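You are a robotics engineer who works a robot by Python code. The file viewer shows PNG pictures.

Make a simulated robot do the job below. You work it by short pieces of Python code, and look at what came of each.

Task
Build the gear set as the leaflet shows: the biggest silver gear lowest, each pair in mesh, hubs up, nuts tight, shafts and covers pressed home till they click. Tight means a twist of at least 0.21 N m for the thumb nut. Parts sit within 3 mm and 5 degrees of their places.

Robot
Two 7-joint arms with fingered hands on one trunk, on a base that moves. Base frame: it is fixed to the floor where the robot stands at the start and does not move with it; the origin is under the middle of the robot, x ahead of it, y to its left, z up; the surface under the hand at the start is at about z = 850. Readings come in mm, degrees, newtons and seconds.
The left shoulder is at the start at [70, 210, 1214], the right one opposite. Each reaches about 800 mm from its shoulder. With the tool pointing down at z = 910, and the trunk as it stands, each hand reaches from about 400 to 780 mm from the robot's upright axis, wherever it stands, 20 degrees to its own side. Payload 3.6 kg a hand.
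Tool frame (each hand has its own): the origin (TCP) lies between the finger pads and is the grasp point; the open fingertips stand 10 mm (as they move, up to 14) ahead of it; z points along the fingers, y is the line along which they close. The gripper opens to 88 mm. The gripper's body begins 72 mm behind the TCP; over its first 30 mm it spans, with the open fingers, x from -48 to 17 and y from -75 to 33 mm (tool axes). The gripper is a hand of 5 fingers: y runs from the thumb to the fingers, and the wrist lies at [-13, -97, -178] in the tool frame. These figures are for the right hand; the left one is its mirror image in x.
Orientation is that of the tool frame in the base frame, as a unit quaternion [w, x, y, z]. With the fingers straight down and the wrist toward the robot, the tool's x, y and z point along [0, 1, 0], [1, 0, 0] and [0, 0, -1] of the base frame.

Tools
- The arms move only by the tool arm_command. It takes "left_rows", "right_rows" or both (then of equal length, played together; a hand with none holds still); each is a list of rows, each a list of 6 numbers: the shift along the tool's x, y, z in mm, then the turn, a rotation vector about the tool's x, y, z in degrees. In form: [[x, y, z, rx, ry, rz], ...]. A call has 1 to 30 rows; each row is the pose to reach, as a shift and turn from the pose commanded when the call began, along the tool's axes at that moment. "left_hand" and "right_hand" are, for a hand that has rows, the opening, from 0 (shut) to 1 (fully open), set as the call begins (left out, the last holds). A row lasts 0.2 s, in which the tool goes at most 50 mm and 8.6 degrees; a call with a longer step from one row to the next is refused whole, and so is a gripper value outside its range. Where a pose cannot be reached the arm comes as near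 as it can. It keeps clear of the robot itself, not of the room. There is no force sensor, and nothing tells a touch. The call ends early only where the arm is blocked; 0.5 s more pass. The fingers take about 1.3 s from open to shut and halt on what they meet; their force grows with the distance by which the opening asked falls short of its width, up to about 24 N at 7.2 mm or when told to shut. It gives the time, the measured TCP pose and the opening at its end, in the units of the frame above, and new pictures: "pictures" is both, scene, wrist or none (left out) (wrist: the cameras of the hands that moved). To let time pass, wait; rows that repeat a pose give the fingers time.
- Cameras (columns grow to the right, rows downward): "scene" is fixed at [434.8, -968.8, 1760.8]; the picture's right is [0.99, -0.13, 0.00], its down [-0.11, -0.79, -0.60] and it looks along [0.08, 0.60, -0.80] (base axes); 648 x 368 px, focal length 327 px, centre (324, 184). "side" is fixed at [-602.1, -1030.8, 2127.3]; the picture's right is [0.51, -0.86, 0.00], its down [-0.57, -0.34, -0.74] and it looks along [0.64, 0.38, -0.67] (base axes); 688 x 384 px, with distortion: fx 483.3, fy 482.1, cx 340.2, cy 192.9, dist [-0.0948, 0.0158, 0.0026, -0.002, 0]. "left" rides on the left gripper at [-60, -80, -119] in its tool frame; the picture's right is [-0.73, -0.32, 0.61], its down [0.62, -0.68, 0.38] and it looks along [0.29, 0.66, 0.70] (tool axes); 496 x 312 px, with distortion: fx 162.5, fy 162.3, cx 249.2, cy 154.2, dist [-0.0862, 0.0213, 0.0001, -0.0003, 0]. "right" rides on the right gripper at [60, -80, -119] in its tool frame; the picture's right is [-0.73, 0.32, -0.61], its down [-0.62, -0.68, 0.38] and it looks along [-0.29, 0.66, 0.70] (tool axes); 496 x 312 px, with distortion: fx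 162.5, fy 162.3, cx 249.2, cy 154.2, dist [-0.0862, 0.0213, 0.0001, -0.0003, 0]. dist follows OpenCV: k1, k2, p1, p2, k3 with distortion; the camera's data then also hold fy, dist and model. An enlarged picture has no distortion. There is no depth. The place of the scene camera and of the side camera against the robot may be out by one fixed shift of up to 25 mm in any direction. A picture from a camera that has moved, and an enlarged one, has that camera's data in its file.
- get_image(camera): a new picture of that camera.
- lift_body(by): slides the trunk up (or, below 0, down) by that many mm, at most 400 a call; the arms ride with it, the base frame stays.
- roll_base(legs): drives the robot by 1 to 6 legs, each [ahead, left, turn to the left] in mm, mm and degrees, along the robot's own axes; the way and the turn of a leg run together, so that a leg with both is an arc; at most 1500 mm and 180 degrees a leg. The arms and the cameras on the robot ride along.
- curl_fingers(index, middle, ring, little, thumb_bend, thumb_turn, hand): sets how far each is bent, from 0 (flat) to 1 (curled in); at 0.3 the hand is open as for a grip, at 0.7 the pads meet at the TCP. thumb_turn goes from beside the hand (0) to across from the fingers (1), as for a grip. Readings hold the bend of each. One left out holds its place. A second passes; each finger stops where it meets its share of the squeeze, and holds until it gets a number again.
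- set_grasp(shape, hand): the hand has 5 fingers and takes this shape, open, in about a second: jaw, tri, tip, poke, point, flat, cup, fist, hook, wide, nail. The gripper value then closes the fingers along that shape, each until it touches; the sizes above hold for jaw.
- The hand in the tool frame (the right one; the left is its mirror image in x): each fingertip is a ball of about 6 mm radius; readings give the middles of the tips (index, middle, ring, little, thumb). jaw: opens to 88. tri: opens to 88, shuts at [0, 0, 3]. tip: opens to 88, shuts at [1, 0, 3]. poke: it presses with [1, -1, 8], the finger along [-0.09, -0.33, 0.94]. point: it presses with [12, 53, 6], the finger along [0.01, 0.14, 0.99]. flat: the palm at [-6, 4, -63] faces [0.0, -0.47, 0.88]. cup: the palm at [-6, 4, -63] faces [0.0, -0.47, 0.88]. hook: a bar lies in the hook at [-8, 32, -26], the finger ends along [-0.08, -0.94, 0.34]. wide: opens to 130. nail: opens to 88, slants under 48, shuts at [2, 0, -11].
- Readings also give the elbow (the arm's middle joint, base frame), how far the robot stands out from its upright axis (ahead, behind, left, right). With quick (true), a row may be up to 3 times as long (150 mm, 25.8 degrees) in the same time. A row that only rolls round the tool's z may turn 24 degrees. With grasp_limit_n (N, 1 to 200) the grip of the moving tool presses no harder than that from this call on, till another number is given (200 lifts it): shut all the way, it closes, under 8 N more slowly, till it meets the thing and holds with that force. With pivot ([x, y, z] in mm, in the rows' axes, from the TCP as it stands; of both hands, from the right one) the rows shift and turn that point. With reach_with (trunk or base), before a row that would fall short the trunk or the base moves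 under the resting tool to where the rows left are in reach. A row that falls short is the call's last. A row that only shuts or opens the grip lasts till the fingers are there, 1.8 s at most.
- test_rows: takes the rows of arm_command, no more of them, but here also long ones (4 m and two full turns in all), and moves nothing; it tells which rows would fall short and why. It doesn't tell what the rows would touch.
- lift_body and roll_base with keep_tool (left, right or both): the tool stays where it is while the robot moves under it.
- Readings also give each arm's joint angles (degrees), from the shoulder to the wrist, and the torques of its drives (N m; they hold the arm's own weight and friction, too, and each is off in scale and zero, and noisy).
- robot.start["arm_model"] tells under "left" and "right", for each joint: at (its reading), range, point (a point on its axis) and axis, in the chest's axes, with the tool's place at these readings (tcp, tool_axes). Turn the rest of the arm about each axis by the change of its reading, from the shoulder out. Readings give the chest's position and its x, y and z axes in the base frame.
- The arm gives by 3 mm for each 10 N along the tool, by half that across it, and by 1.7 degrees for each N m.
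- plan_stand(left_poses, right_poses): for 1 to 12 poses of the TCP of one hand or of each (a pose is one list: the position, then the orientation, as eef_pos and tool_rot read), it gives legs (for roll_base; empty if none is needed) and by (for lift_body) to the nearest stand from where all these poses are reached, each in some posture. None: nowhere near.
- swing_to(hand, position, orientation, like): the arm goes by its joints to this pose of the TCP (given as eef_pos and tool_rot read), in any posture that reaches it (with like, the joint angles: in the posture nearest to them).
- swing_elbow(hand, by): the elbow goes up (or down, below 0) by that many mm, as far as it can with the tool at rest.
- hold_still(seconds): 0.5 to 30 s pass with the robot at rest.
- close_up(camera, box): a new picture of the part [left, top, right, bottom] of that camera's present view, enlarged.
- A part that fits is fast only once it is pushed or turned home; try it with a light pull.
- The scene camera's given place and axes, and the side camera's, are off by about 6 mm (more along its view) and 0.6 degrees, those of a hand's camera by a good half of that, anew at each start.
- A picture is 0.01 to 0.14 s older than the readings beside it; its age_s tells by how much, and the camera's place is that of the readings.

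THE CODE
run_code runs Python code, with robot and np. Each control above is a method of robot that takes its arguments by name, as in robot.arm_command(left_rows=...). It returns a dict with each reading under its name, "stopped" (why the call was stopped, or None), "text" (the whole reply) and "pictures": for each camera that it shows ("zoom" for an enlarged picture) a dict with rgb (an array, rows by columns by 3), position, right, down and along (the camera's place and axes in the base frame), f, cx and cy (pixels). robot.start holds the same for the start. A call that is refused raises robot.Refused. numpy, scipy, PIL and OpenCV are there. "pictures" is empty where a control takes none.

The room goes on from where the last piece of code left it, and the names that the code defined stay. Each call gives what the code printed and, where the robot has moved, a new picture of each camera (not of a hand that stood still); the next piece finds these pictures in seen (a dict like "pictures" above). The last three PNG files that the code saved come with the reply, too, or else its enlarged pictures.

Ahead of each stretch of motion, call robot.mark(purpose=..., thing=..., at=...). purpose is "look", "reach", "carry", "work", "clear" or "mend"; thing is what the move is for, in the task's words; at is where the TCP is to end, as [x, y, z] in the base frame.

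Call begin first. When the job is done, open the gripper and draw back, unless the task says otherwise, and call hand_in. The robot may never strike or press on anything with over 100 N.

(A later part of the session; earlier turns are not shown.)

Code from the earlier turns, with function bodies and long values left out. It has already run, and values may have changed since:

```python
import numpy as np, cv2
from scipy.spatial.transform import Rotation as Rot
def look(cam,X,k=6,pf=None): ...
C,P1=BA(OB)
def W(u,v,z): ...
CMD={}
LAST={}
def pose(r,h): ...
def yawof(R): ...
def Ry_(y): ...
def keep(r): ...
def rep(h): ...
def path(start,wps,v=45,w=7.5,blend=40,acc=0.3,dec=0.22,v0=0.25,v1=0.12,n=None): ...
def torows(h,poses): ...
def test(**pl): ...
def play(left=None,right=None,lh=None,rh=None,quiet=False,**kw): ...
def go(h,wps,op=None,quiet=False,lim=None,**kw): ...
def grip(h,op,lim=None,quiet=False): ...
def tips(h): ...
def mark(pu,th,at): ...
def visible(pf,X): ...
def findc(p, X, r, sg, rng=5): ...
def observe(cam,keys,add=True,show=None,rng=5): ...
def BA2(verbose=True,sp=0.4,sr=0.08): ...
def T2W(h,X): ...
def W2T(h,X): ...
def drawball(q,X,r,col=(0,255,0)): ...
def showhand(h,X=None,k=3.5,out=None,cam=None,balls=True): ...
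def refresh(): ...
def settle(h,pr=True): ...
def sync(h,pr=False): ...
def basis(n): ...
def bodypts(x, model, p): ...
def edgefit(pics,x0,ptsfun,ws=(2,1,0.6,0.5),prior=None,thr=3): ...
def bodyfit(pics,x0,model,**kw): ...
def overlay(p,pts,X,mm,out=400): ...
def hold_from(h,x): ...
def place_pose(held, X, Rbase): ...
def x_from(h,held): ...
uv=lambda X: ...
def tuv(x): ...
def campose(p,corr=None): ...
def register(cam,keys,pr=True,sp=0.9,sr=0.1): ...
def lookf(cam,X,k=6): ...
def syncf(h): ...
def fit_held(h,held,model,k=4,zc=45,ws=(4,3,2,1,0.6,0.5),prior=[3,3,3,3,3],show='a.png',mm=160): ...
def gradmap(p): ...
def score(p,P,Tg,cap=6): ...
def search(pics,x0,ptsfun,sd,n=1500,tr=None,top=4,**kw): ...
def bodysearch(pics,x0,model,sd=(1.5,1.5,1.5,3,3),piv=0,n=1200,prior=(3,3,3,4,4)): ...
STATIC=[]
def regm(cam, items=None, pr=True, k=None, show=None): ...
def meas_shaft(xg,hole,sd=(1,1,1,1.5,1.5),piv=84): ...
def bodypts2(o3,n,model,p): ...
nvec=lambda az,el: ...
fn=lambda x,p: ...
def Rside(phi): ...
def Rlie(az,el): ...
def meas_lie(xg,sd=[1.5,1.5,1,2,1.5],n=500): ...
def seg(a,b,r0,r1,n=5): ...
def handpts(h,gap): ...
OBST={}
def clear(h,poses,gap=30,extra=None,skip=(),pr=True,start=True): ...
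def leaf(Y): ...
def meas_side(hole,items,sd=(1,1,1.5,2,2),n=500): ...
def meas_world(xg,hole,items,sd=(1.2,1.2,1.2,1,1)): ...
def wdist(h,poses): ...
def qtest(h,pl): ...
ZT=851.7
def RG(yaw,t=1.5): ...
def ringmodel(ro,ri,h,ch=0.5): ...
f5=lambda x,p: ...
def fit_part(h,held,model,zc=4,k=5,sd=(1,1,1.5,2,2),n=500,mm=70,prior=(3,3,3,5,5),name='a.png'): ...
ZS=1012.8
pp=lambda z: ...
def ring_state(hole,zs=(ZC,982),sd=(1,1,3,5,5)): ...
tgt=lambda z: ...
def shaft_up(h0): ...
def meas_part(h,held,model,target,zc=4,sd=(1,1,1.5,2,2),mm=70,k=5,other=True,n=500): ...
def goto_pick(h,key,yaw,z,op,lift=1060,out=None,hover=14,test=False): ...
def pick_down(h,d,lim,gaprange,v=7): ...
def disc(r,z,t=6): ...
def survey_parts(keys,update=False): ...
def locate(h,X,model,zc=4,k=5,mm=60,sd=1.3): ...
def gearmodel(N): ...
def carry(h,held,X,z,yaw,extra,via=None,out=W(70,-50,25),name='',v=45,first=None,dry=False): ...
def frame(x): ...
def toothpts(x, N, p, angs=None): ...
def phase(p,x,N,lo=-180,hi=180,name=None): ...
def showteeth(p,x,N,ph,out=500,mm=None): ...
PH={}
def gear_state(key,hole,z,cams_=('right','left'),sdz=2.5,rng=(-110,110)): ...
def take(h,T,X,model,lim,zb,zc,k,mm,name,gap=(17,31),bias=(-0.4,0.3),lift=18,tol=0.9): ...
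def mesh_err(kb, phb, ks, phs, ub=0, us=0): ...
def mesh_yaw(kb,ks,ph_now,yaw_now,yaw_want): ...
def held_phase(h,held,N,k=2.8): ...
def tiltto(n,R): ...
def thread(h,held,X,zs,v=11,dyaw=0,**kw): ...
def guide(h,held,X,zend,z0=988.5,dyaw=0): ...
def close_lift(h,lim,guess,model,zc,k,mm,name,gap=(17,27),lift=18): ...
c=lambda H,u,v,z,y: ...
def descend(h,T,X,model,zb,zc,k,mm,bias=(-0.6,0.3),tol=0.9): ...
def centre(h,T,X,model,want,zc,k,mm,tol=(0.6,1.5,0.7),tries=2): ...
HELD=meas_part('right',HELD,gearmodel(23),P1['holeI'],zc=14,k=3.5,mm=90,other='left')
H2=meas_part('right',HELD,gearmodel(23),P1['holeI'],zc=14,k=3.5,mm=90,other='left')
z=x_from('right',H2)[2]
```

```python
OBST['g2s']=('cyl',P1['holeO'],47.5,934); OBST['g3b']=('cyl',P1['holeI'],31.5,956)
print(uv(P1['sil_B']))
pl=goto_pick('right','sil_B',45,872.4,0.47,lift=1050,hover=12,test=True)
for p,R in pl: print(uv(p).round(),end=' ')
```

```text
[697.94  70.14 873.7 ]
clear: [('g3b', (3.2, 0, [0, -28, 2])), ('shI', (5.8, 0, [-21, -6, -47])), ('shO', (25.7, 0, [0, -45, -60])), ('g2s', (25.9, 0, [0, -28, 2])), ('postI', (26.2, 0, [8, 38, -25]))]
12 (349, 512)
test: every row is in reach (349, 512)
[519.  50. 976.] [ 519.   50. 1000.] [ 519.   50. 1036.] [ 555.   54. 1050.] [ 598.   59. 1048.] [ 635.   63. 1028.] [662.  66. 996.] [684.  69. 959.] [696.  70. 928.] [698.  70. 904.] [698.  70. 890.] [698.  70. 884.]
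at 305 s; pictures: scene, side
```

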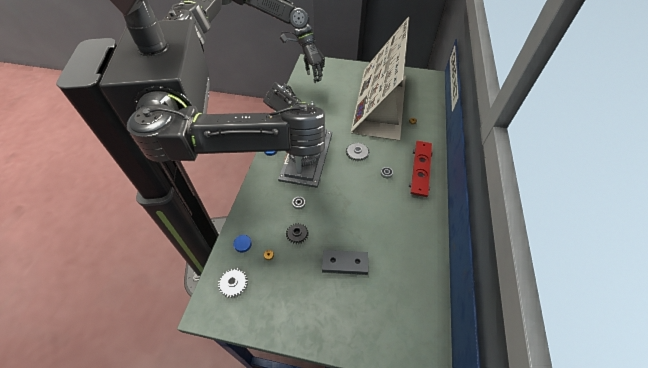

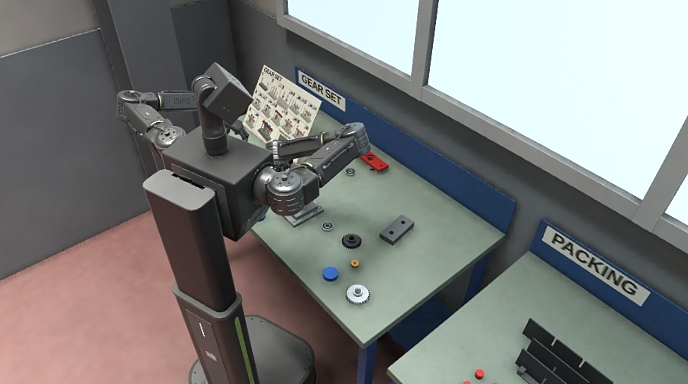

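```python
mark('reach','third silver gear',np.r_[P1['sil_B'][:2],872.4])
goto_pick('right','sil_B',45,872.4,0.47,lift=1058,hover=12)
Xb=np.r_[P1['sil_B'][:2],ZT]
T=locate('right',Xb,gearmodel(33),zc=14,k=3,mm=110); print(tips('right')[[0,1,4]].tolist(), LAST.get('right_elbow'))
```

```text
clear: [('g3b', (3.3, 0, [0, -28, 2])), ('shI', (5.9, 0, [-21, -6, -47])), ('shO', (25.8, 0, [0, -45, -60])), ('g2s', (26.0, 0, [0, -28, 2])), ('postI', (26.2, 0, [8, 38, -25]))]
12 (349, 512)
right t 308.0 uvz [695.7   70.02 884.3 ] yaw 45.07 tilt [1.26 0.89] | meas-cmd [-2.24 -0.12 -0.1 ] [-0.17 -0.2   0.06] gap 41.4 q [  82   10 -116   75   47  -39   69] 
  read-cam [-0.87 -0.37 -1.05] [-0.15 -0.02  0.12]
part d [ 0.24 -0.35  0.74] (134, 205) in tool [-1.5  -0.18 32.92]
[[6.7, 26.7, 3.4], [-7.1, 26.9, 3.7], [-1.3, -27.0, 2.1]] [464.7, -447.3, 1198.5]
at 308 s; pictures: scene, right, side, a.png
```

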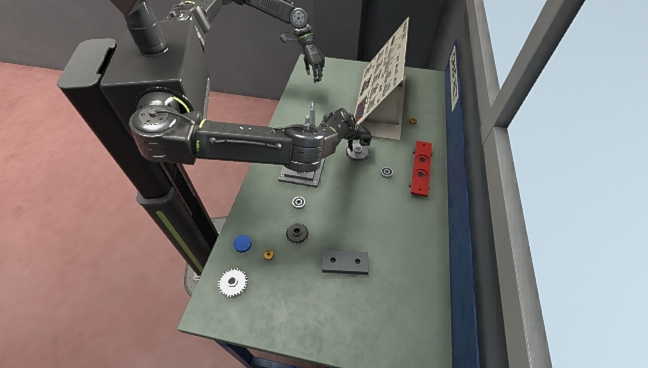

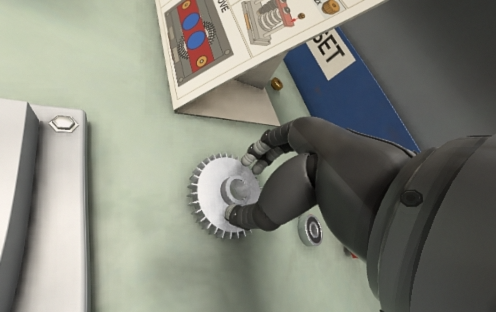

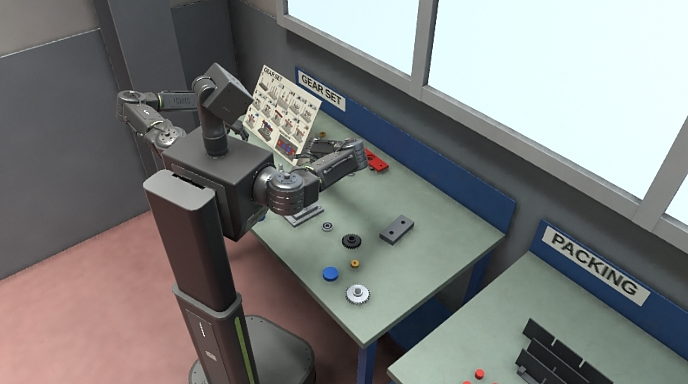

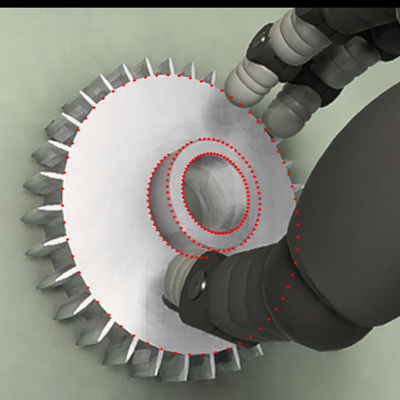

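```python
VIEWS={'nut2':[look('right',P1['nut2'],6)],'brg2':[look('right',P1['brg2'],5)]}
T=centre('right',T,Xb,gearmodel(33),(0.0,-0.3,20.5),14,3,110,tol=(0.7,1.5,0.7),tries=2)
print(tips('right')[[0,1,4]].tolist())
```

```text
part d [-0.79  0.07 -0.61] (141, 205) in tool [ 0.98 -0.52 21.66]
part d [0.22 0.17 0.25] (134, 205) in tool [ 0.37 -1.16 20.58]
[[6.7, 26.7, 3.4], [-7.1, 26.9, 3.7], [0.1, -27.2, 1.7]]
at 310 s; pictures: scene, right, side, a.png
```

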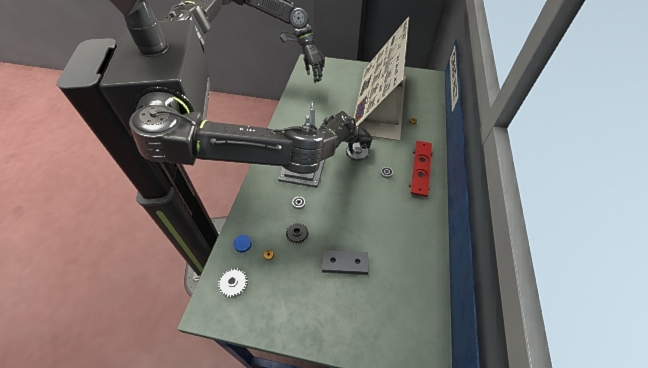

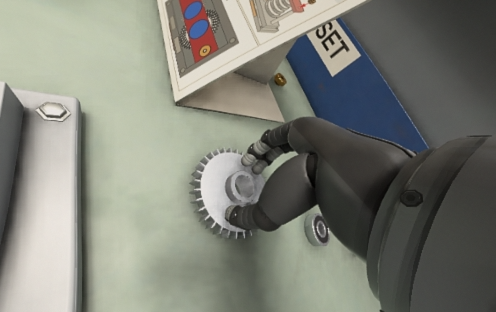

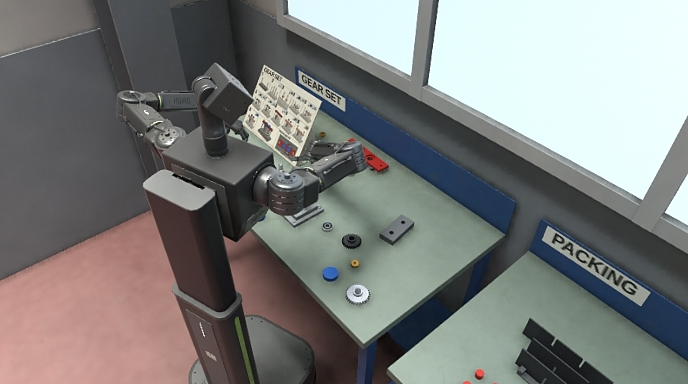

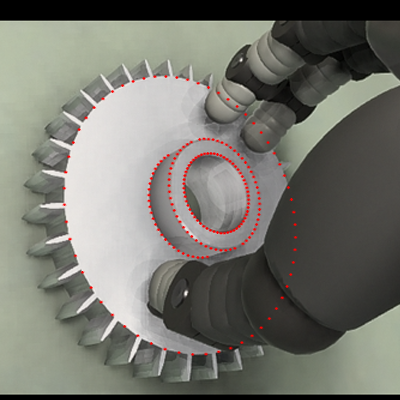

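```python
HELD=close_lift('right',18,[0.3,0,21],gearmodel(33),14,3,110,'third silver gear')
ph=held_phase('right',HELD,33,3)
yw=mesh_yaw('blk_23','sil_B',ph,yawof(pose(LAST,'right')[1]),45); print(yw)
```

```text
closed 22.0 [[8.0, 15.7, 3.2], [-6.7, 15.7, 3.1], [-0.2, -18.6, 1.7]]
right t 313.2 uvz [698.54  68.59 889.7 ] yaw 44.97 tilt [1.4  0.98] | meas-cmd [-0.25 -1.91 -0.85] [-0.07 -0.15 -0.02] gap 18.3 q [  83   11 -116   76   48  -39   69] 
  read-cam [-0.52 -1.46  0.31] [-0.1  -0.16  0.03]
held [ 0.37 -1.32 21.33] [-0.47  1.47] (103, 205) at [698.32  69.76 868.03] tilt [ 0.16 -0.3 ]
[[9.1, 14.8, 3.5], [-8.3, 14.9, 3.2], [0.6, -19.1, 3.2]] tip radii [17.99 17.91 18.25]
phase (6.1000000000000005, 2.250292073643202) yaw 44.935959416053194
46.79920371771342
at 313 s; pictures: scene, right, side, a.png
```

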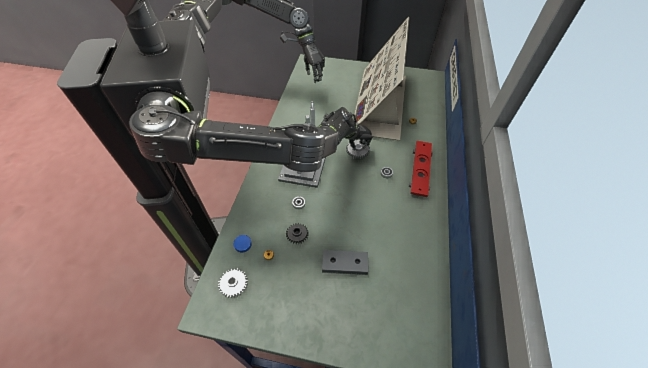

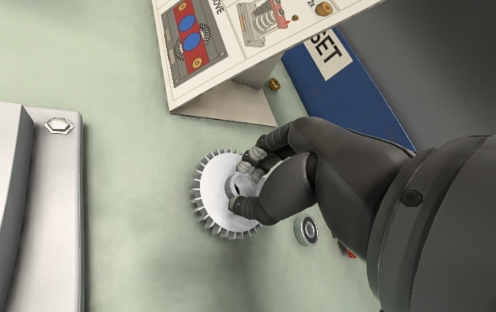

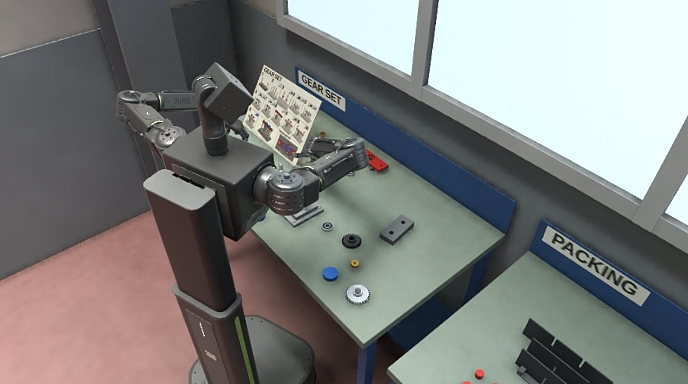

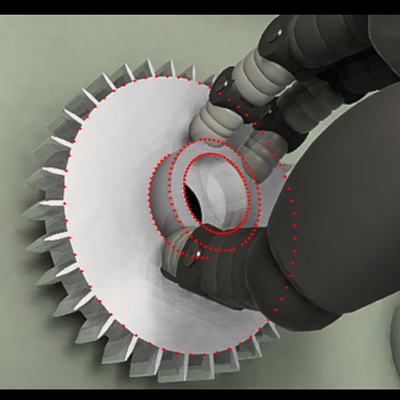

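```python
carry('right',HELD,P1['holeO'],ZS+5,yw,disc(44,15.5),out=W(80,35,22),name='third silver gear onto the output shaft',v=28,first=W(-25,-12,85))
HELD=meas_part('right',HELD,gearmodel(33),P1['holeO'],zc=14,k=3,mm=110,other=False)
```

```text
clear: [('shO', (4.4, 15, 'held')), ('shI', (18.4, 15, 'held')), ('postOstud', (23.7, 15, 'held')), ('postO', (34.4, 15, 'held')), ('g3b', (50.8, 0, [63, -86, -126]))]
16 (290, 507)
right t 316.9 uvz [ 518.85  -20.15 1038.7 ] yaw 46.67 tilt [1.74 0.45] | meas-cmd [-0.14 -0.97 -0.46] [-0.3  -0.39 -0.15] gap 17.8 q [ 103   24 -110  134   48  -70   94] 
  read-cam [ 1.55 -0.2   0.25] [-0.03 -0.01  0.04]
[[7.3, 14.7, 4.2], [-6.9, 15.7, 3.9], [0.7, -18.8, 3.0]] [13.66, 1.21, 7.27, -0.47, -0.86, -0.02, 0.04]
  regm right [ 1.36 -0.63  0.33 -0.   -0.16 -0.03] (481, 712)
one cam: off [-1.1  -0.34] z 1016.7 tilt [ 0.23 -0.21] (106, 205)
held [ 0.78 -1.53 22.35] [-1.15  1.42]
at 317 s; pictures: scene, right, side, a.png
```

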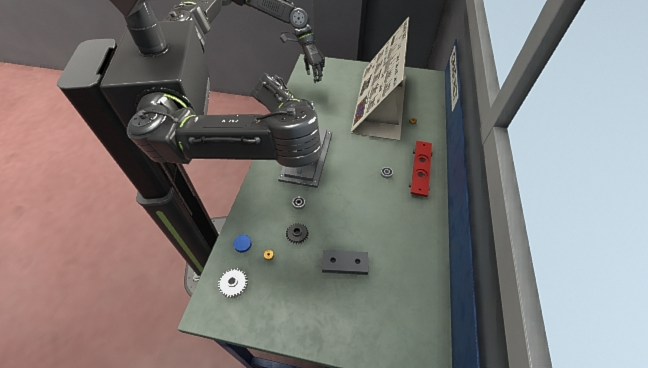

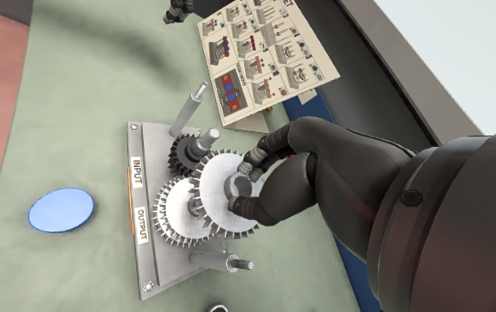

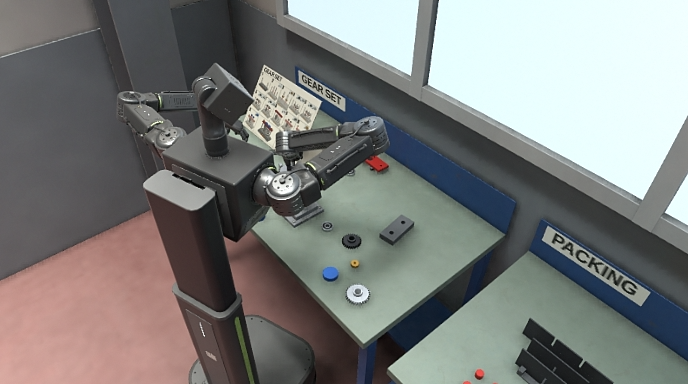

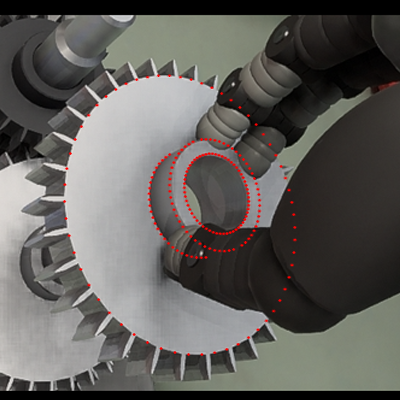

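```python
thread('right',HELD,P1['holeO'],[1014.5,990.5]); sync('right',1); print(tips('right')[[0,1,4]].tolist())
HELD=meas_part('right',HELD,gearmodel(33),P1['holeO'],zc=14,k=3,mm=110,other='left')
ph=held_phase('right',HELD,33,3)
xb=PH['blk_23'][1]; pb=[phase(lookf(c,xb[:3]+[0,0,12],k),xb,23,-110,110) for c,k in(('left',6),('right',4))]; print(pb,PH['blk_23'][0])
me=mesh_err('blk_23',PH['blk_23'][0],'sil_B',ph); print('me',me)
```

```text
right t 318.5 uvz [ 519.5   -17.48 1012.5 ] yaw 46.73 tilt [1.71 0.34] | meas-cmd [ 0.27  1.64 -0.39] [0.1  0.1  0.02] gap 17.8 q [  99   23 -112  132   42  -70   95] 
  read-cam [ 0.16 -0.07 -0.07] [-0.06 -0.06  0.12]
[[7.3, 14.7, 4.2], [-6.9, 15.7, 3.9], [0.7, -18.8, 3.0]]
  regm right [ 0.56  0.84 -0.29  0.11 -0.09  0.  ] (535, 712)
one cam: off [-0.03  1.13] z 990.2 tilt [ 0.59 -0.2 ] (109, 205)
held [ 0.85 -1.61 22.43] [-1.4   1.67]
phase (6.7, 2.042237312336534) yaw 46.7085973711364
[(3.6500000000000004, 1.1434733951662668), (4.75, 1.2338510281448312)] 4.6000000000000005
me -0.0919444444444446
at 319 s; pictures: scene, right, side, a.png
```

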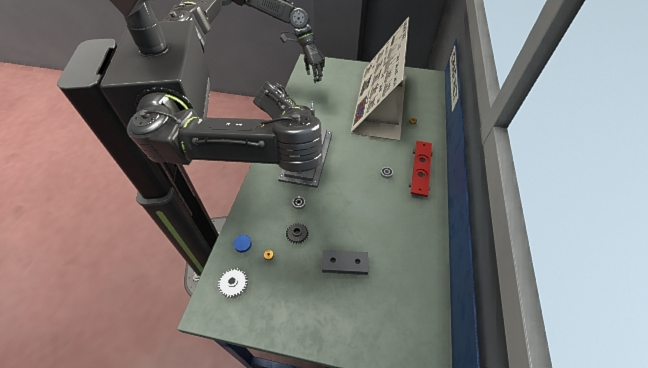

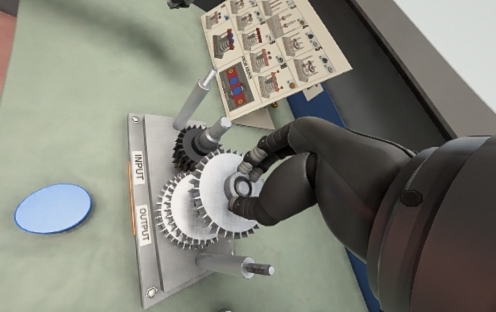

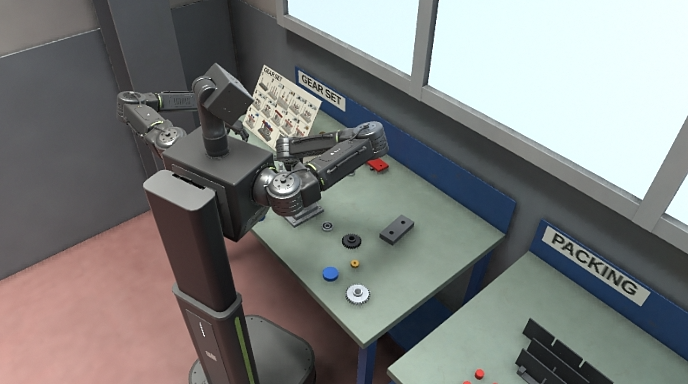

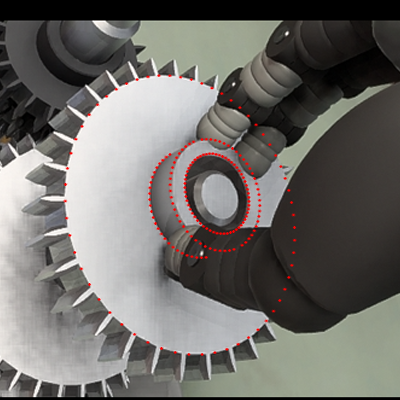

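```python
mark('carry','third silver gear into mesh',np.r_[P1['holeO'][:2],968])
guide('right',HELD,P1['holeO'],945.5,dyaw=-me*360/33); sync('right',1); print(tips('right')[[0,1,4]].tolist())
H2=meas_part('right',HELD,gearmodel(33),P1['holeO'],zc=14,k=3,mm=110,other=False)
z=x_from('right',H2)[2]; assert z<949
mark('clear','third silver gear',CMD['right'][0]); grip('right',0.45)
STATIC[3]=(STATIC[3][0],shaft_up(82),95)
x=gear_state('sil_B',P1['holeO'],944,cams_=('right','left'))
print(mesh_err('blk_23',PH['blk_23'][0],'sil_B',PH['sil_B'][0]))
```

```text
right t 321.2 uvz [518.8  -20.59 968.4 ] yaw 47.66 tilt [2.2  0.49] | meas-cmd [-0.39 -1.5   0.41] [ 0.2  -0.05 -0.06] gap 17.5 q [  94   22 -117  130   34  -69   97] 
  read-cam [-0.33 -1.57  0.58] [-0.07 -0.05 -0.04]
[[8.3, 15.3, 4.2], [-6.9, 15.7, 3.9], [0.7, -18.8, 3.0]]
  regm right [ 0.56  0.02 -0.5  -0.06 -0.09  0.01] (489, 712)
one cam: off [-0.15 -0.1 ] z 946.0 tilt [-0.36 -0.1 ] (93, 205)
held [ 0.88 -1.44 22.23] [-0.97  1.42]
right t 322.8 uvz [518.68 -21.16 968.2 ] yaw 47.76 tilt [2.2  0.49] | meas-cmd [-0.32 -1.75 -0.1 ] [-0.01 -0.17  0.06] gap 40.3 q [  94   22 -118  130   34  -69   97] 
sil_B off [ 0.08 -0.29] z-seat -0.24 tilt [-0.13  0.  ] (211, 410)
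  phase [(7.9, 1.41), (7.7, 1.16)] pitch 10.91
0.018055555555555713
at 323 s; pictures: scene, right, side, a.png
```

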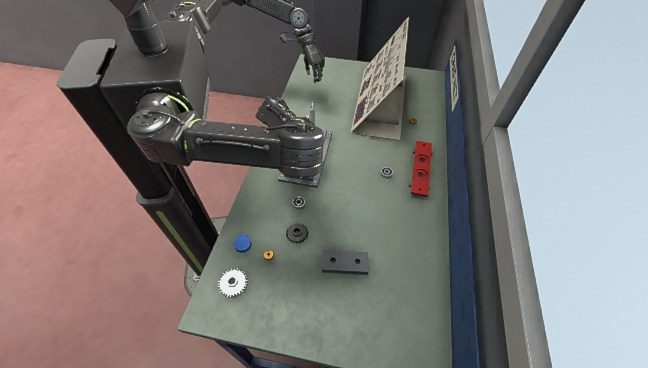

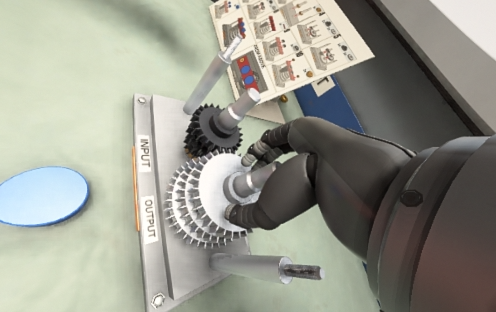

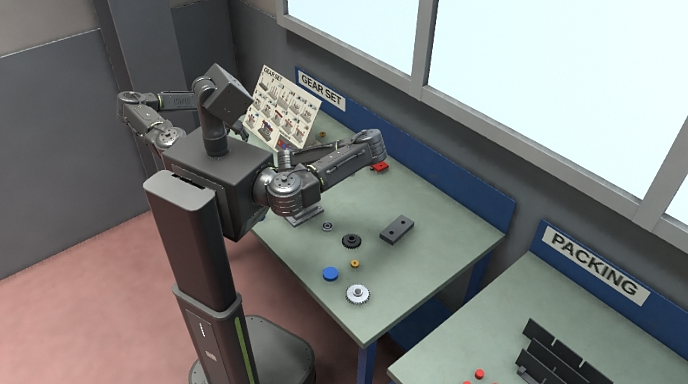

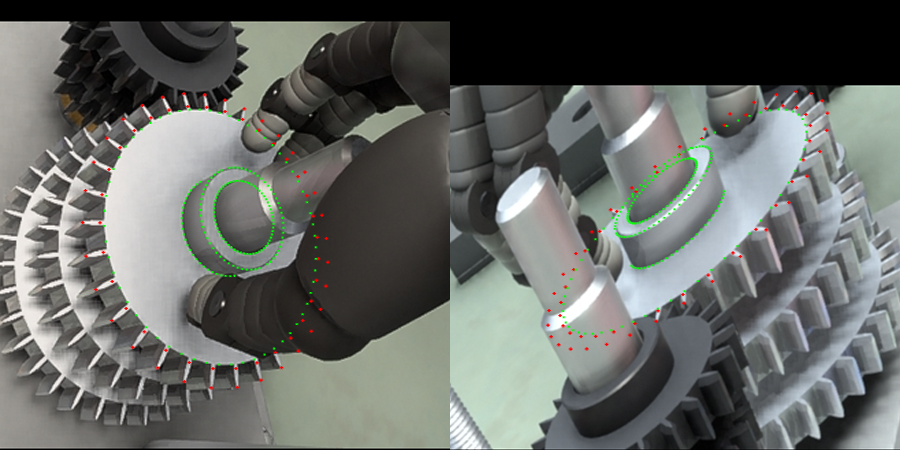

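```python
OBST['g3s']=('cyl',P1['holeO'],44,956)
print(uv(P1['blk_26']))
for yw in(45,55,65):
    P,R=CMD['right']; Rp=RG(yw); G=np.r_[P1['blk_26'][:2],872.4]; up_=np.r_[P[:2],1055]
    w=[(up_,R),(up_+W(70,-110,0),Rot.from_matrix([R,Rp]).mean().as_matrix()),(G+W(15,10,70),Rp),(G+[0,0,12],Rp)]
    pl=path(CMD['right'],w,blend=[15,50,25]); o=clear('right',pl,40,skip=('table',)); print(yw,len(pl),wdist('right',pl))
```

```text
[ 564.51 -303.99  873.68]
clear: [('shO', (5.7, 0, [-21, -6, -47])), ('g3s', (6.2, 0, [0, -27, 2])), ('g3b', (14.1, 0, [7, 27, 3])), ('shI', (23.0, 0, [8, 38, -25])), ('g2s', (28.2, 0, [0, -27, 2]))]
45 14 (247, 305)
clear: [('shO', (5.7, 0, [-21, -6, -47])), ('g3s', (6.2, 0, [0, -27, 2])), ('g3b', (14.1, 0, [7, 27, 3])), ('shI', (23.0, 0, [8, 38, -25])), ('g2s', (28.2, 0, [0, -27, 2]))]
55 14 (256, 305)
clear: [('shO', (5.7, 0, [-21, -6, -47])), ('g3s', (6.2, 0, [0, -27, 2])), ('g3b', (14.1, 0, [7, 27, 3])), ('shI', (23.0, 0, [8, 38, -25])), ('g2s', (28.2, 0, [0, -27, 2]))]
65 14 (265, 315)
at 323 s; pictures: none, as the robot has not moved
```

```python
def to_pick(h,G,yw,op,name,lift=1055,out=W(70,-110,0),pre=W(15,10,70),hover=12,dry=False,Rp=None):
    P,R=CMD[h]; Rp=RG(yw) if Rp is None else Rp; up_=np.r_[P[:2],max(lift,P[2]+1)]
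    w=[(up_,R),(up_+out,Rot.from_matrix([R,R,Rp]).mean().as_matrix()),(G+pre,Rp),(G+[0,0,hover],Rp)]
    pl=path(CMD[h],w,blend=[15,50,25]); o=clear(h,pl,op*88,skip=('table',)); print(len(pl),wdist(h,pl))
    if dry: return pl
    assert min(v[0] for v in o.values())>1.5
    mark('reach',name,G); play(**{h:pl,h[0]+'h':op}); sync(h,1)
to_pick('right',np.r_[P1['blk_26'][:2],872.4],62,0.43,'fourth black gear')
Xb=np.r_[P1['blk_26'][:2],ZT]
T=locate('right',Xb,gearmodel(26),zc=14,k=3.5,mm=95); print(tips('right')[[0,1,4]].tolist())
```

```text
clear: [('shO', (5.7, 0, [-21, -6, -47])), ('g3s', (6.3, 0, [0, -26, 2])), ('g3b', (14.6, 0, [7, 26, 3])), ('shI', (23.3, 0, [8, 37, -25])), ('g2s', (28.3, 0, [0, -26, 2]))]
14 (261, 311)
right t 326.8 uvz [ 567.   -304.26  885.8 ] yaw 62.31 tilt [0.87 0.97] | meas-cmd [ 2.49 -0.27  1.4 ] [-0.36 -0.18  0.31] gap 37.3 q [  91   87 -135  129   42  -20   22] 
  read-cam [ 1.1  -0.09  0.09] [-0.08  0.03  0.18]
part d [-0.83 -0.06 -0.02] (137, 205) in tool [ 2.18 -1.73 33.99]
[[6.7, 25.2, 3.1], [-7.4, 24.8, 3.5], [0.1, -25.8, 3.7]]
at 327 s; pictures: scene, right, side, a.png
```

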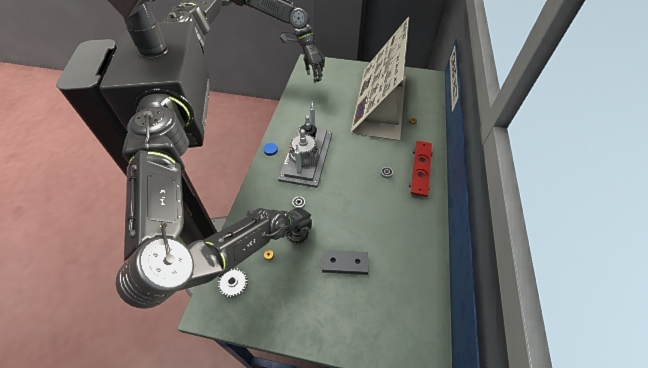

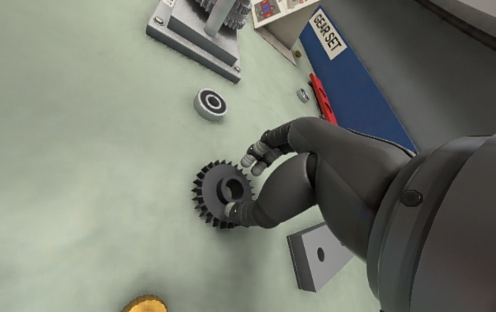

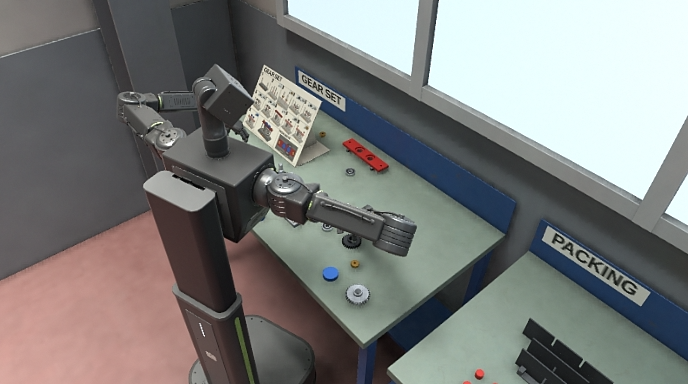

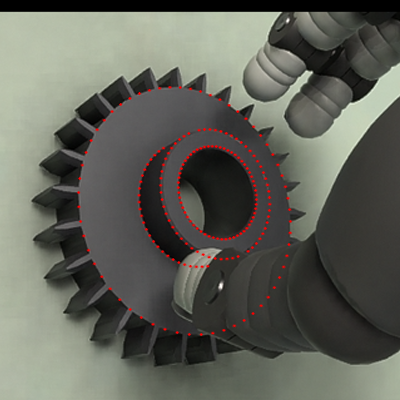

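```python
VIEWS['brg1']=[look('right',P1['brg1'],6)]
T=centre('right',T,Xb,gearmodel(26),(0.1,-0.5,20.5),14,3.5,95,tol=(0.8,1.5,0.8),tries=2)
assert abs(T[0]-0.1)<1.0 and abs(T[2]-20.5)<1.0
HELD=close_lift('right',13,[0,-1,21],gearmodel(26),14,3.5,95,'fourth black gear')
```

```text
part d [ 0.35  0.53 -0.96] (126, 205) in tool [ 0.53  0.17 21.38]
part d [ 0.22 -0.34 -1.38] (124, 205) in tool [-0.43 -0.59 21.24]
closed 22.3 [[8.6, 15.6, 3.0], [-6.9, 16.9, 2.4], [-1.2, -18.2, 2.5]]
right t 332.2 uvz [ 564.17 -304.95  889.1 ] yaw 62.31 tilt [0.87 0.97] | meas-cmd [-0.17 -0.98 -0.46] [ 0.02 -0.1   0.03] gap 21.1 q [  87   88 -130  131   44  -22   20] 
  read-cam [-0.2  -2.58  0.2 ] [-0.07 -0.08  0.16]
held [ 0.61 -0.01 21.22] [-1.5   0.85] (118, 205) at [ 564.11 -301.72  867.69] tilt [ 0.95 -0.96]
[[8.6, 15.6, 3.0], [-6.9, 16.9, 2.4], [-0.6, -18.0, 3.0]] tip radii [17.52 18.06 18.28]
at 332 s; pictures: scene, right, side, a.png
```

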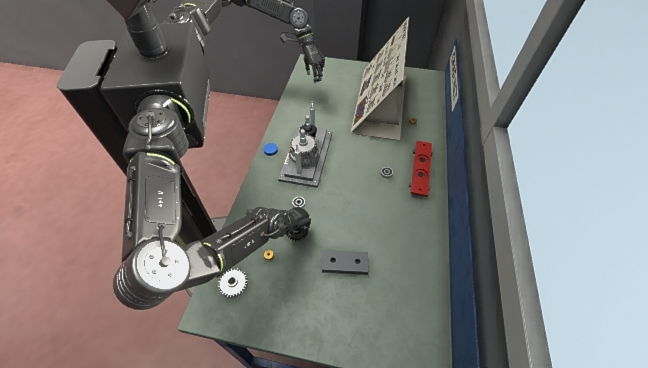

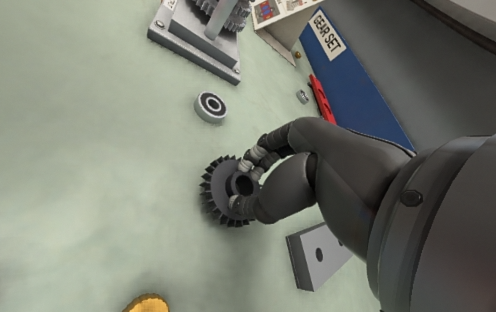

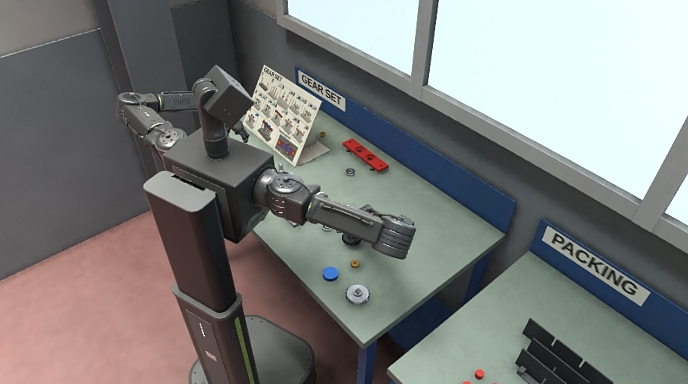

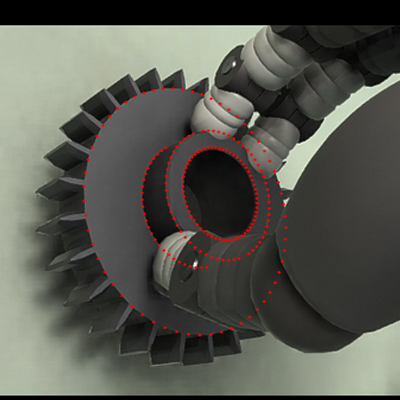

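```python
carry('right',HELD,P1['holeI'],ZS+5,45,disc(35,15.3),via=[(W(612,-150,1062),RG(52))],out=W(40,-50,25),name='fourth black gear onto the input shaft',v=36,first=W(25,25,85))
HELD=meas_part('right',HELD,gearmodel(26),P1['holeI'],zc=14,k=3.5,mm=95,other=False)
```

```text
clear: [('shI', (4.5, 17, 'held')), ('shO', (25.5, 14, 'held')), ('postIstud', (31.8, 17, 'held')), ('postOstud', (38.9, 11, 'held')), ('postI', (40.0, 17, 'held'))]
18 (267, 353)
right t 336.9 uvz [ 517.71   46.92 1038.7 ] yaw 45.08 tilt [ 2.04 -0.34] | meas-cmd [-0.51 -3.19 -0.32] [ 0.12 -0.37  0.07] gap 21.7 q [ 105   11 -109  121   54  -70   95] 
  read-cam [ 0.8   0.84 -0.79] [ 0.   -0.12  0.15]
[[8.6, 15.6, 3.0], [-7.8, 15.6, 3.1], [-0.6, -18.0, 3.0]] [12.91, 2.3, 6.82, -0.85, -0.76, -0.13, 0.05]
  regm right [-0.08 -1.27  1.32  0.01 -0.16 -0.  ] (311, 480)
one cam: off [ 0.21 -2.78] z 1017.4 tilt [-1.53  0.44] (109, 205)
held [-0.34  0.31 21.39] [-0.13  0.21]
at 337 s; pictures: scene, right, side, a.png
```

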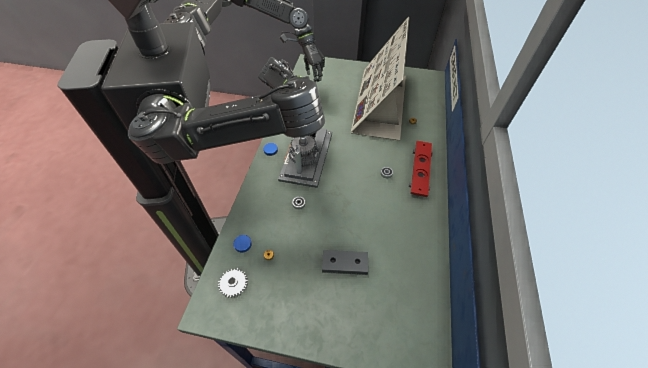

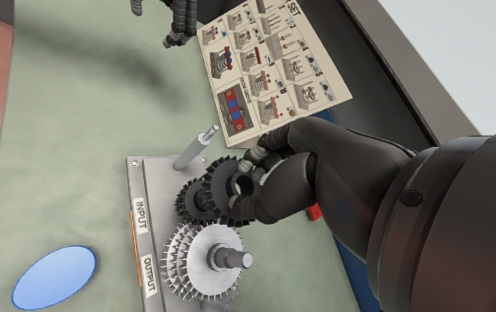

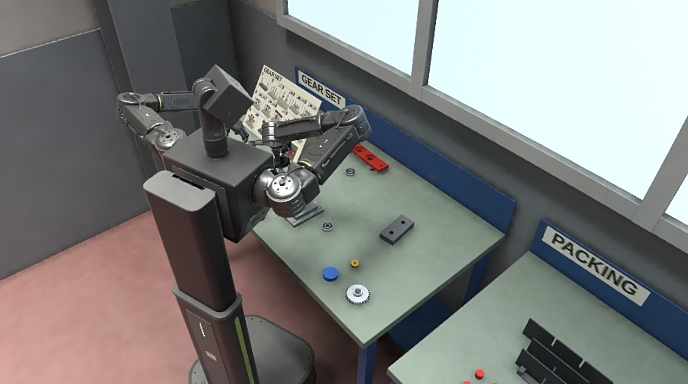

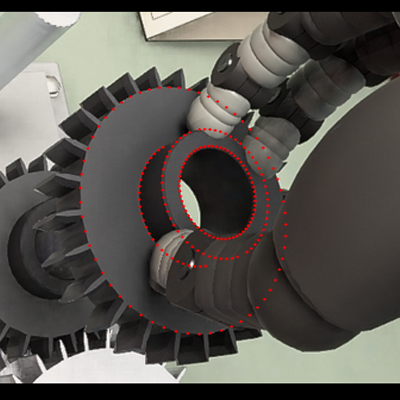

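```python
thread('right',HELD,P1['holeI'],[1015.5,990.5]); sync('right',1)
HELD=meas_part('right',HELD,gearmodel(26),P1['holeI'],zc=14,k=3.5,mm=95,other='left')
```

```text
right t 338.6 uvz [ 518.2    49.74 1012.9 ] yaw 44.97 tilt [0.39 0.15] | meas-cmd [ 0.35 -0.62  1.01] [ 0.09 -0.15 -0.01] gap 21.2 q [ 101   11 -110  119   50  -68   96] 
  read-cam [ 1.03 -1.19 -1.21] [ 0.08  0.1  -0.05]
  regm right [ 0.44  0.89  0.49 -0.04 -0.15  0.12] (365, 480)
one cam: off [-0.67 -0.29] z 992.0 tilt [ 0.49 -0.54] (116, 205)
  regm left [-1.61 -0.76  0.17  0.18  0.15  0.09] (235, 345)
two cams: off [-0.74 -0.28] z 992.2 tilt [ 0.58 -0.54] (244, 410)
held [-0.18 -0.   21.24] [-0.91  0.37]
at 339 s; pictures: scene, right, side, a.png
```

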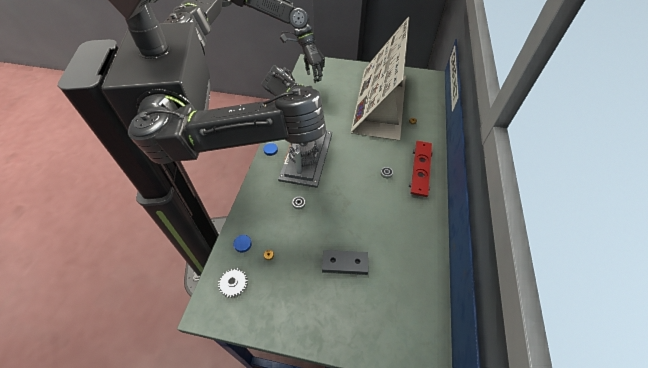

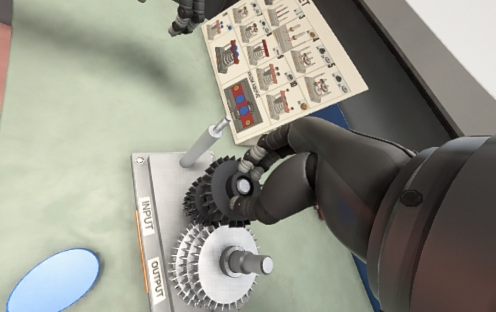

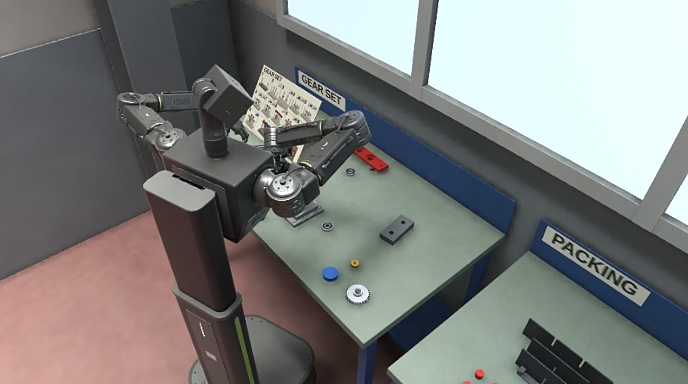

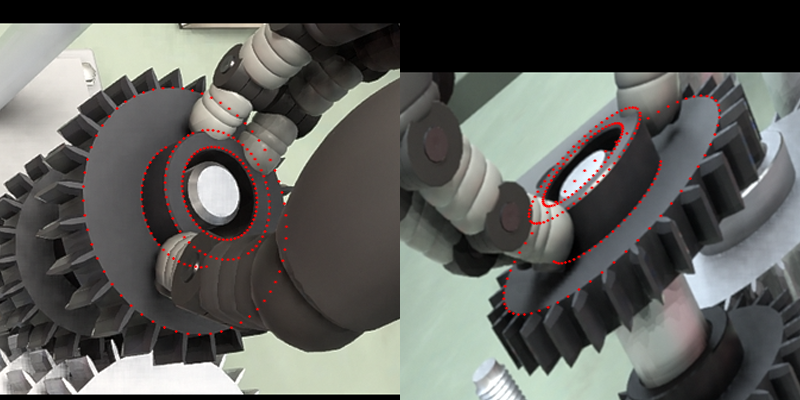

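```python
mark('carry','fourth black gear onto the input shaft',np.r_[P1['holeI'][:2],988])
guide('right',HELD,P1['holeI'],967); sync('right',1); print(tips('right')[[0,1,4]].tolist())
H2=meas_part('right',HELD,gearmodel(26),P1['holeI'],zc=14,k=3.5,mm=95,other='left')
z=x_from('right',H2)[2]; assert z<970
mark('clear','fourth black gear',CMD['right'][0]); grip('right',0.45)
print(shaft_up(82))
x=gear_state('blk_26',P1['holeI'],966)
```

```text
right t 340.6 uvz [518.62  50.63 986.9 ] yaw 44.91 tilt [ 1.04 -0.59] | meas-cmd [ 0.69  0.   -1.33] [-0.2  -0.14 -0.07] gap 21.2 q [  99    9 -113  118   47  -68   98] 
  read-cam [ 0.72 -0.19 -1.01] [-0.23  0.01 -0.04]
[[8.6, 15.6, 3.0], [-6.8, 17.5, 3.1], [-0.4, -18.8, 2.2]]
  regm right [ 0.27  0.2   0.2   0.01 -0.12 -0.06] (355, 480)
one cam: off [0.21 0.17] z 966.4 tilt [-0.69  0.08] (107, 205)
  regm left [-1.24 -0.79 -0.76  0.07  0.08  0.04] (253, 345)
two cams: off [-0.06  0.18] z 966.5 tilt [-0.24 -0.1 ] (209, 410)
held [-0.   -0.01 21.18] [-0.8   0.11]
right t 342.5 uvz [518.41  50.34 987.  ] yaw 45.07 tilt [ 1.04 -0.59] | meas-cmd [ 0.39 -0.36 -0.7 ] [-0.2  -0.16  0.03] gap 38.8 q [  99    9 -113  118   47  -68   98] 
[('s', 82, 90, 10), ('c', 93.2, 10, (-80, 80)), ('s', 103, 118, 7.5), ('c', 121.2, 6.05, (-180, 180)), ('c', 119.7, 7.5, (-70, 70))]
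blk_26 off [-0.33  0.24] z-seat -0.21 tilt [ 0.19 -0.19] (231, 410)
  phase [(10.1, 1.18), (9.8, 1.46)] pitch 13.85
at 342 s; pictures: scene, right, side, a.png
```

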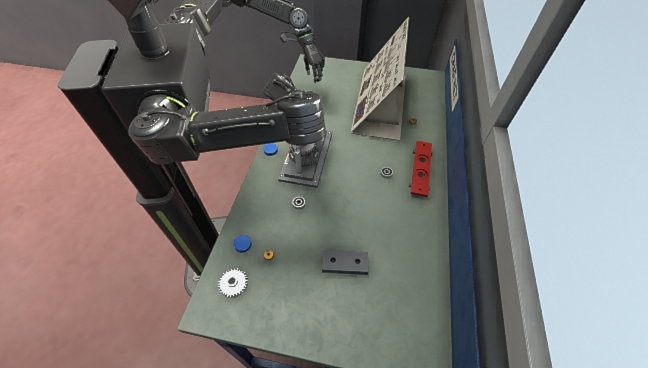

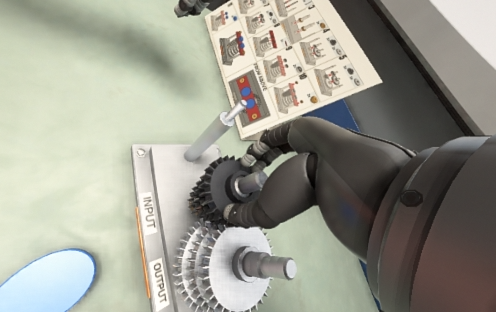

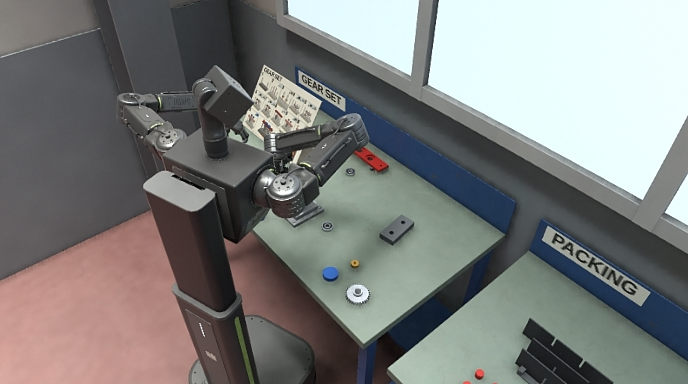

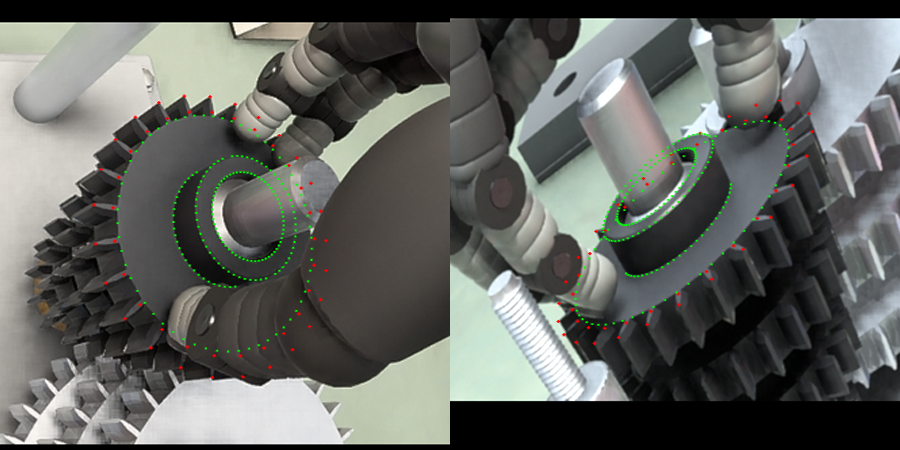

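```python
JOURNAL=[('s',103,118,7.5),('c',121.2,6.05,(-180,180)),('c',119.7,7.5,(-70,70))]
STATIC[2]=(STATIC[2][0],JOURNAL,108); OBST['g4b']=('cyl',P1['holeI'],35,978)
print(uv(P1['sil_D']))
for yw in(50,60,70):
    P,R=CMD['right']; Rp=RG(yw); G=np.r_[P1['sil_D'][:2],872.4]; up_=np.r_[P[:2],1052]
    w=[(up_,R),(W(600,-90,1055),R),(W(590,-380,1000),Rp),(G+W(10,0,65),Rp),(G+[0,0,12],Rp)]
    pl=path(CMD['right'],w,blend=[15,60,90,25]); o=clear('right',pl,40,skip=('table',)); print(yw,len(pl),wdist('right',pl))
```

```text
[ 429.08 -490.66  873.7 ]
clear: [('g4b', (3.6, 0, [7, 27, 3])), ('shI', (11.0, 0, [0, -27, 2])), ('g3b', (25.6, 0, [7, 27, 3])), ('g3s', (28.1, 0, [0, -27, 2])), ('postIstud', (29.8, 0, [8, 38, -25]))]
50 20 (247, 359)
clear: [('g4b', (3.6, 0, [7, 27, 3])), ('shI', (11.0, 0, [0, -27, 2])), ('g3b', (25.6, 0, [7, 27, 3])), ('g3s', (28.1, 0, [0, -27, 2])), ('postIstud', (29.8, 0, [8, 38, -25]))]
60 20 (255, 359)
clear: [('g4b', (3.6, 0, [7, 27, 3])), ('shI', (11.0, 0, [0, -27, 2])), ('g3b', (25.6, 0, [7, 27, 3])), ('g3s', (28.1, 0, [0, -27, 2])), ('postIstud', (29.8, 0, [8, 38, -25]))]
70 20 (261, 359)
at 342 s; pictures: none, as the robot has not moved
```

```python
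P,R=CMD['right']; Rp=RG(62); G=np.r_[P1['sil_D'][:2],872.4]; up_=np.r_[P[:2],1052]
w=[(up_,R),(W(610,-90,1055),R),(W(595,-385,1000),Rp),(G+W(10,0,65),Rp),(G+[0,0,12],Rp)]
pl=path(CMD['right'],w,blend=[15,60,90,25]); print(len(pl),wdist('right',pl))
mark('reach','fourth silver gear',G); play(right=pl,rh=0.46); sync('right',1)
Xb=np.r_[P1['sil_D'][:2],ZT]
T=locate('right',Xb,gearmodel(30),zc=14,k=3.2,mm=105); print(tips('right')[[0,1,4]].tolist())
```

```text
21 (263, 359)
right t 347.8 uvz [ 427.27 -489.71  884.4 ] yaw 62.05 tilt [0.69 1.56] | meas-cmd [-1.81  0.95  0.  ] [0.23 0.01 0.06] gap 39.2 q [  83  136 -131  126  117  -33  -87] 
  read-cam [-1.42  0.36  0.16] [ 0.08 -0.08  0.03]
part d [-0.38 -1.07 -0.15] (138, 205) in tool [-0.86 -2.37 32.63]
[[7.5, 25.1, 3.1], [-6.9, 25.8, 4.7], [-0.2, -27.4, 3.5]]
at 348 s; pictures: scene, right, side, a.png
```

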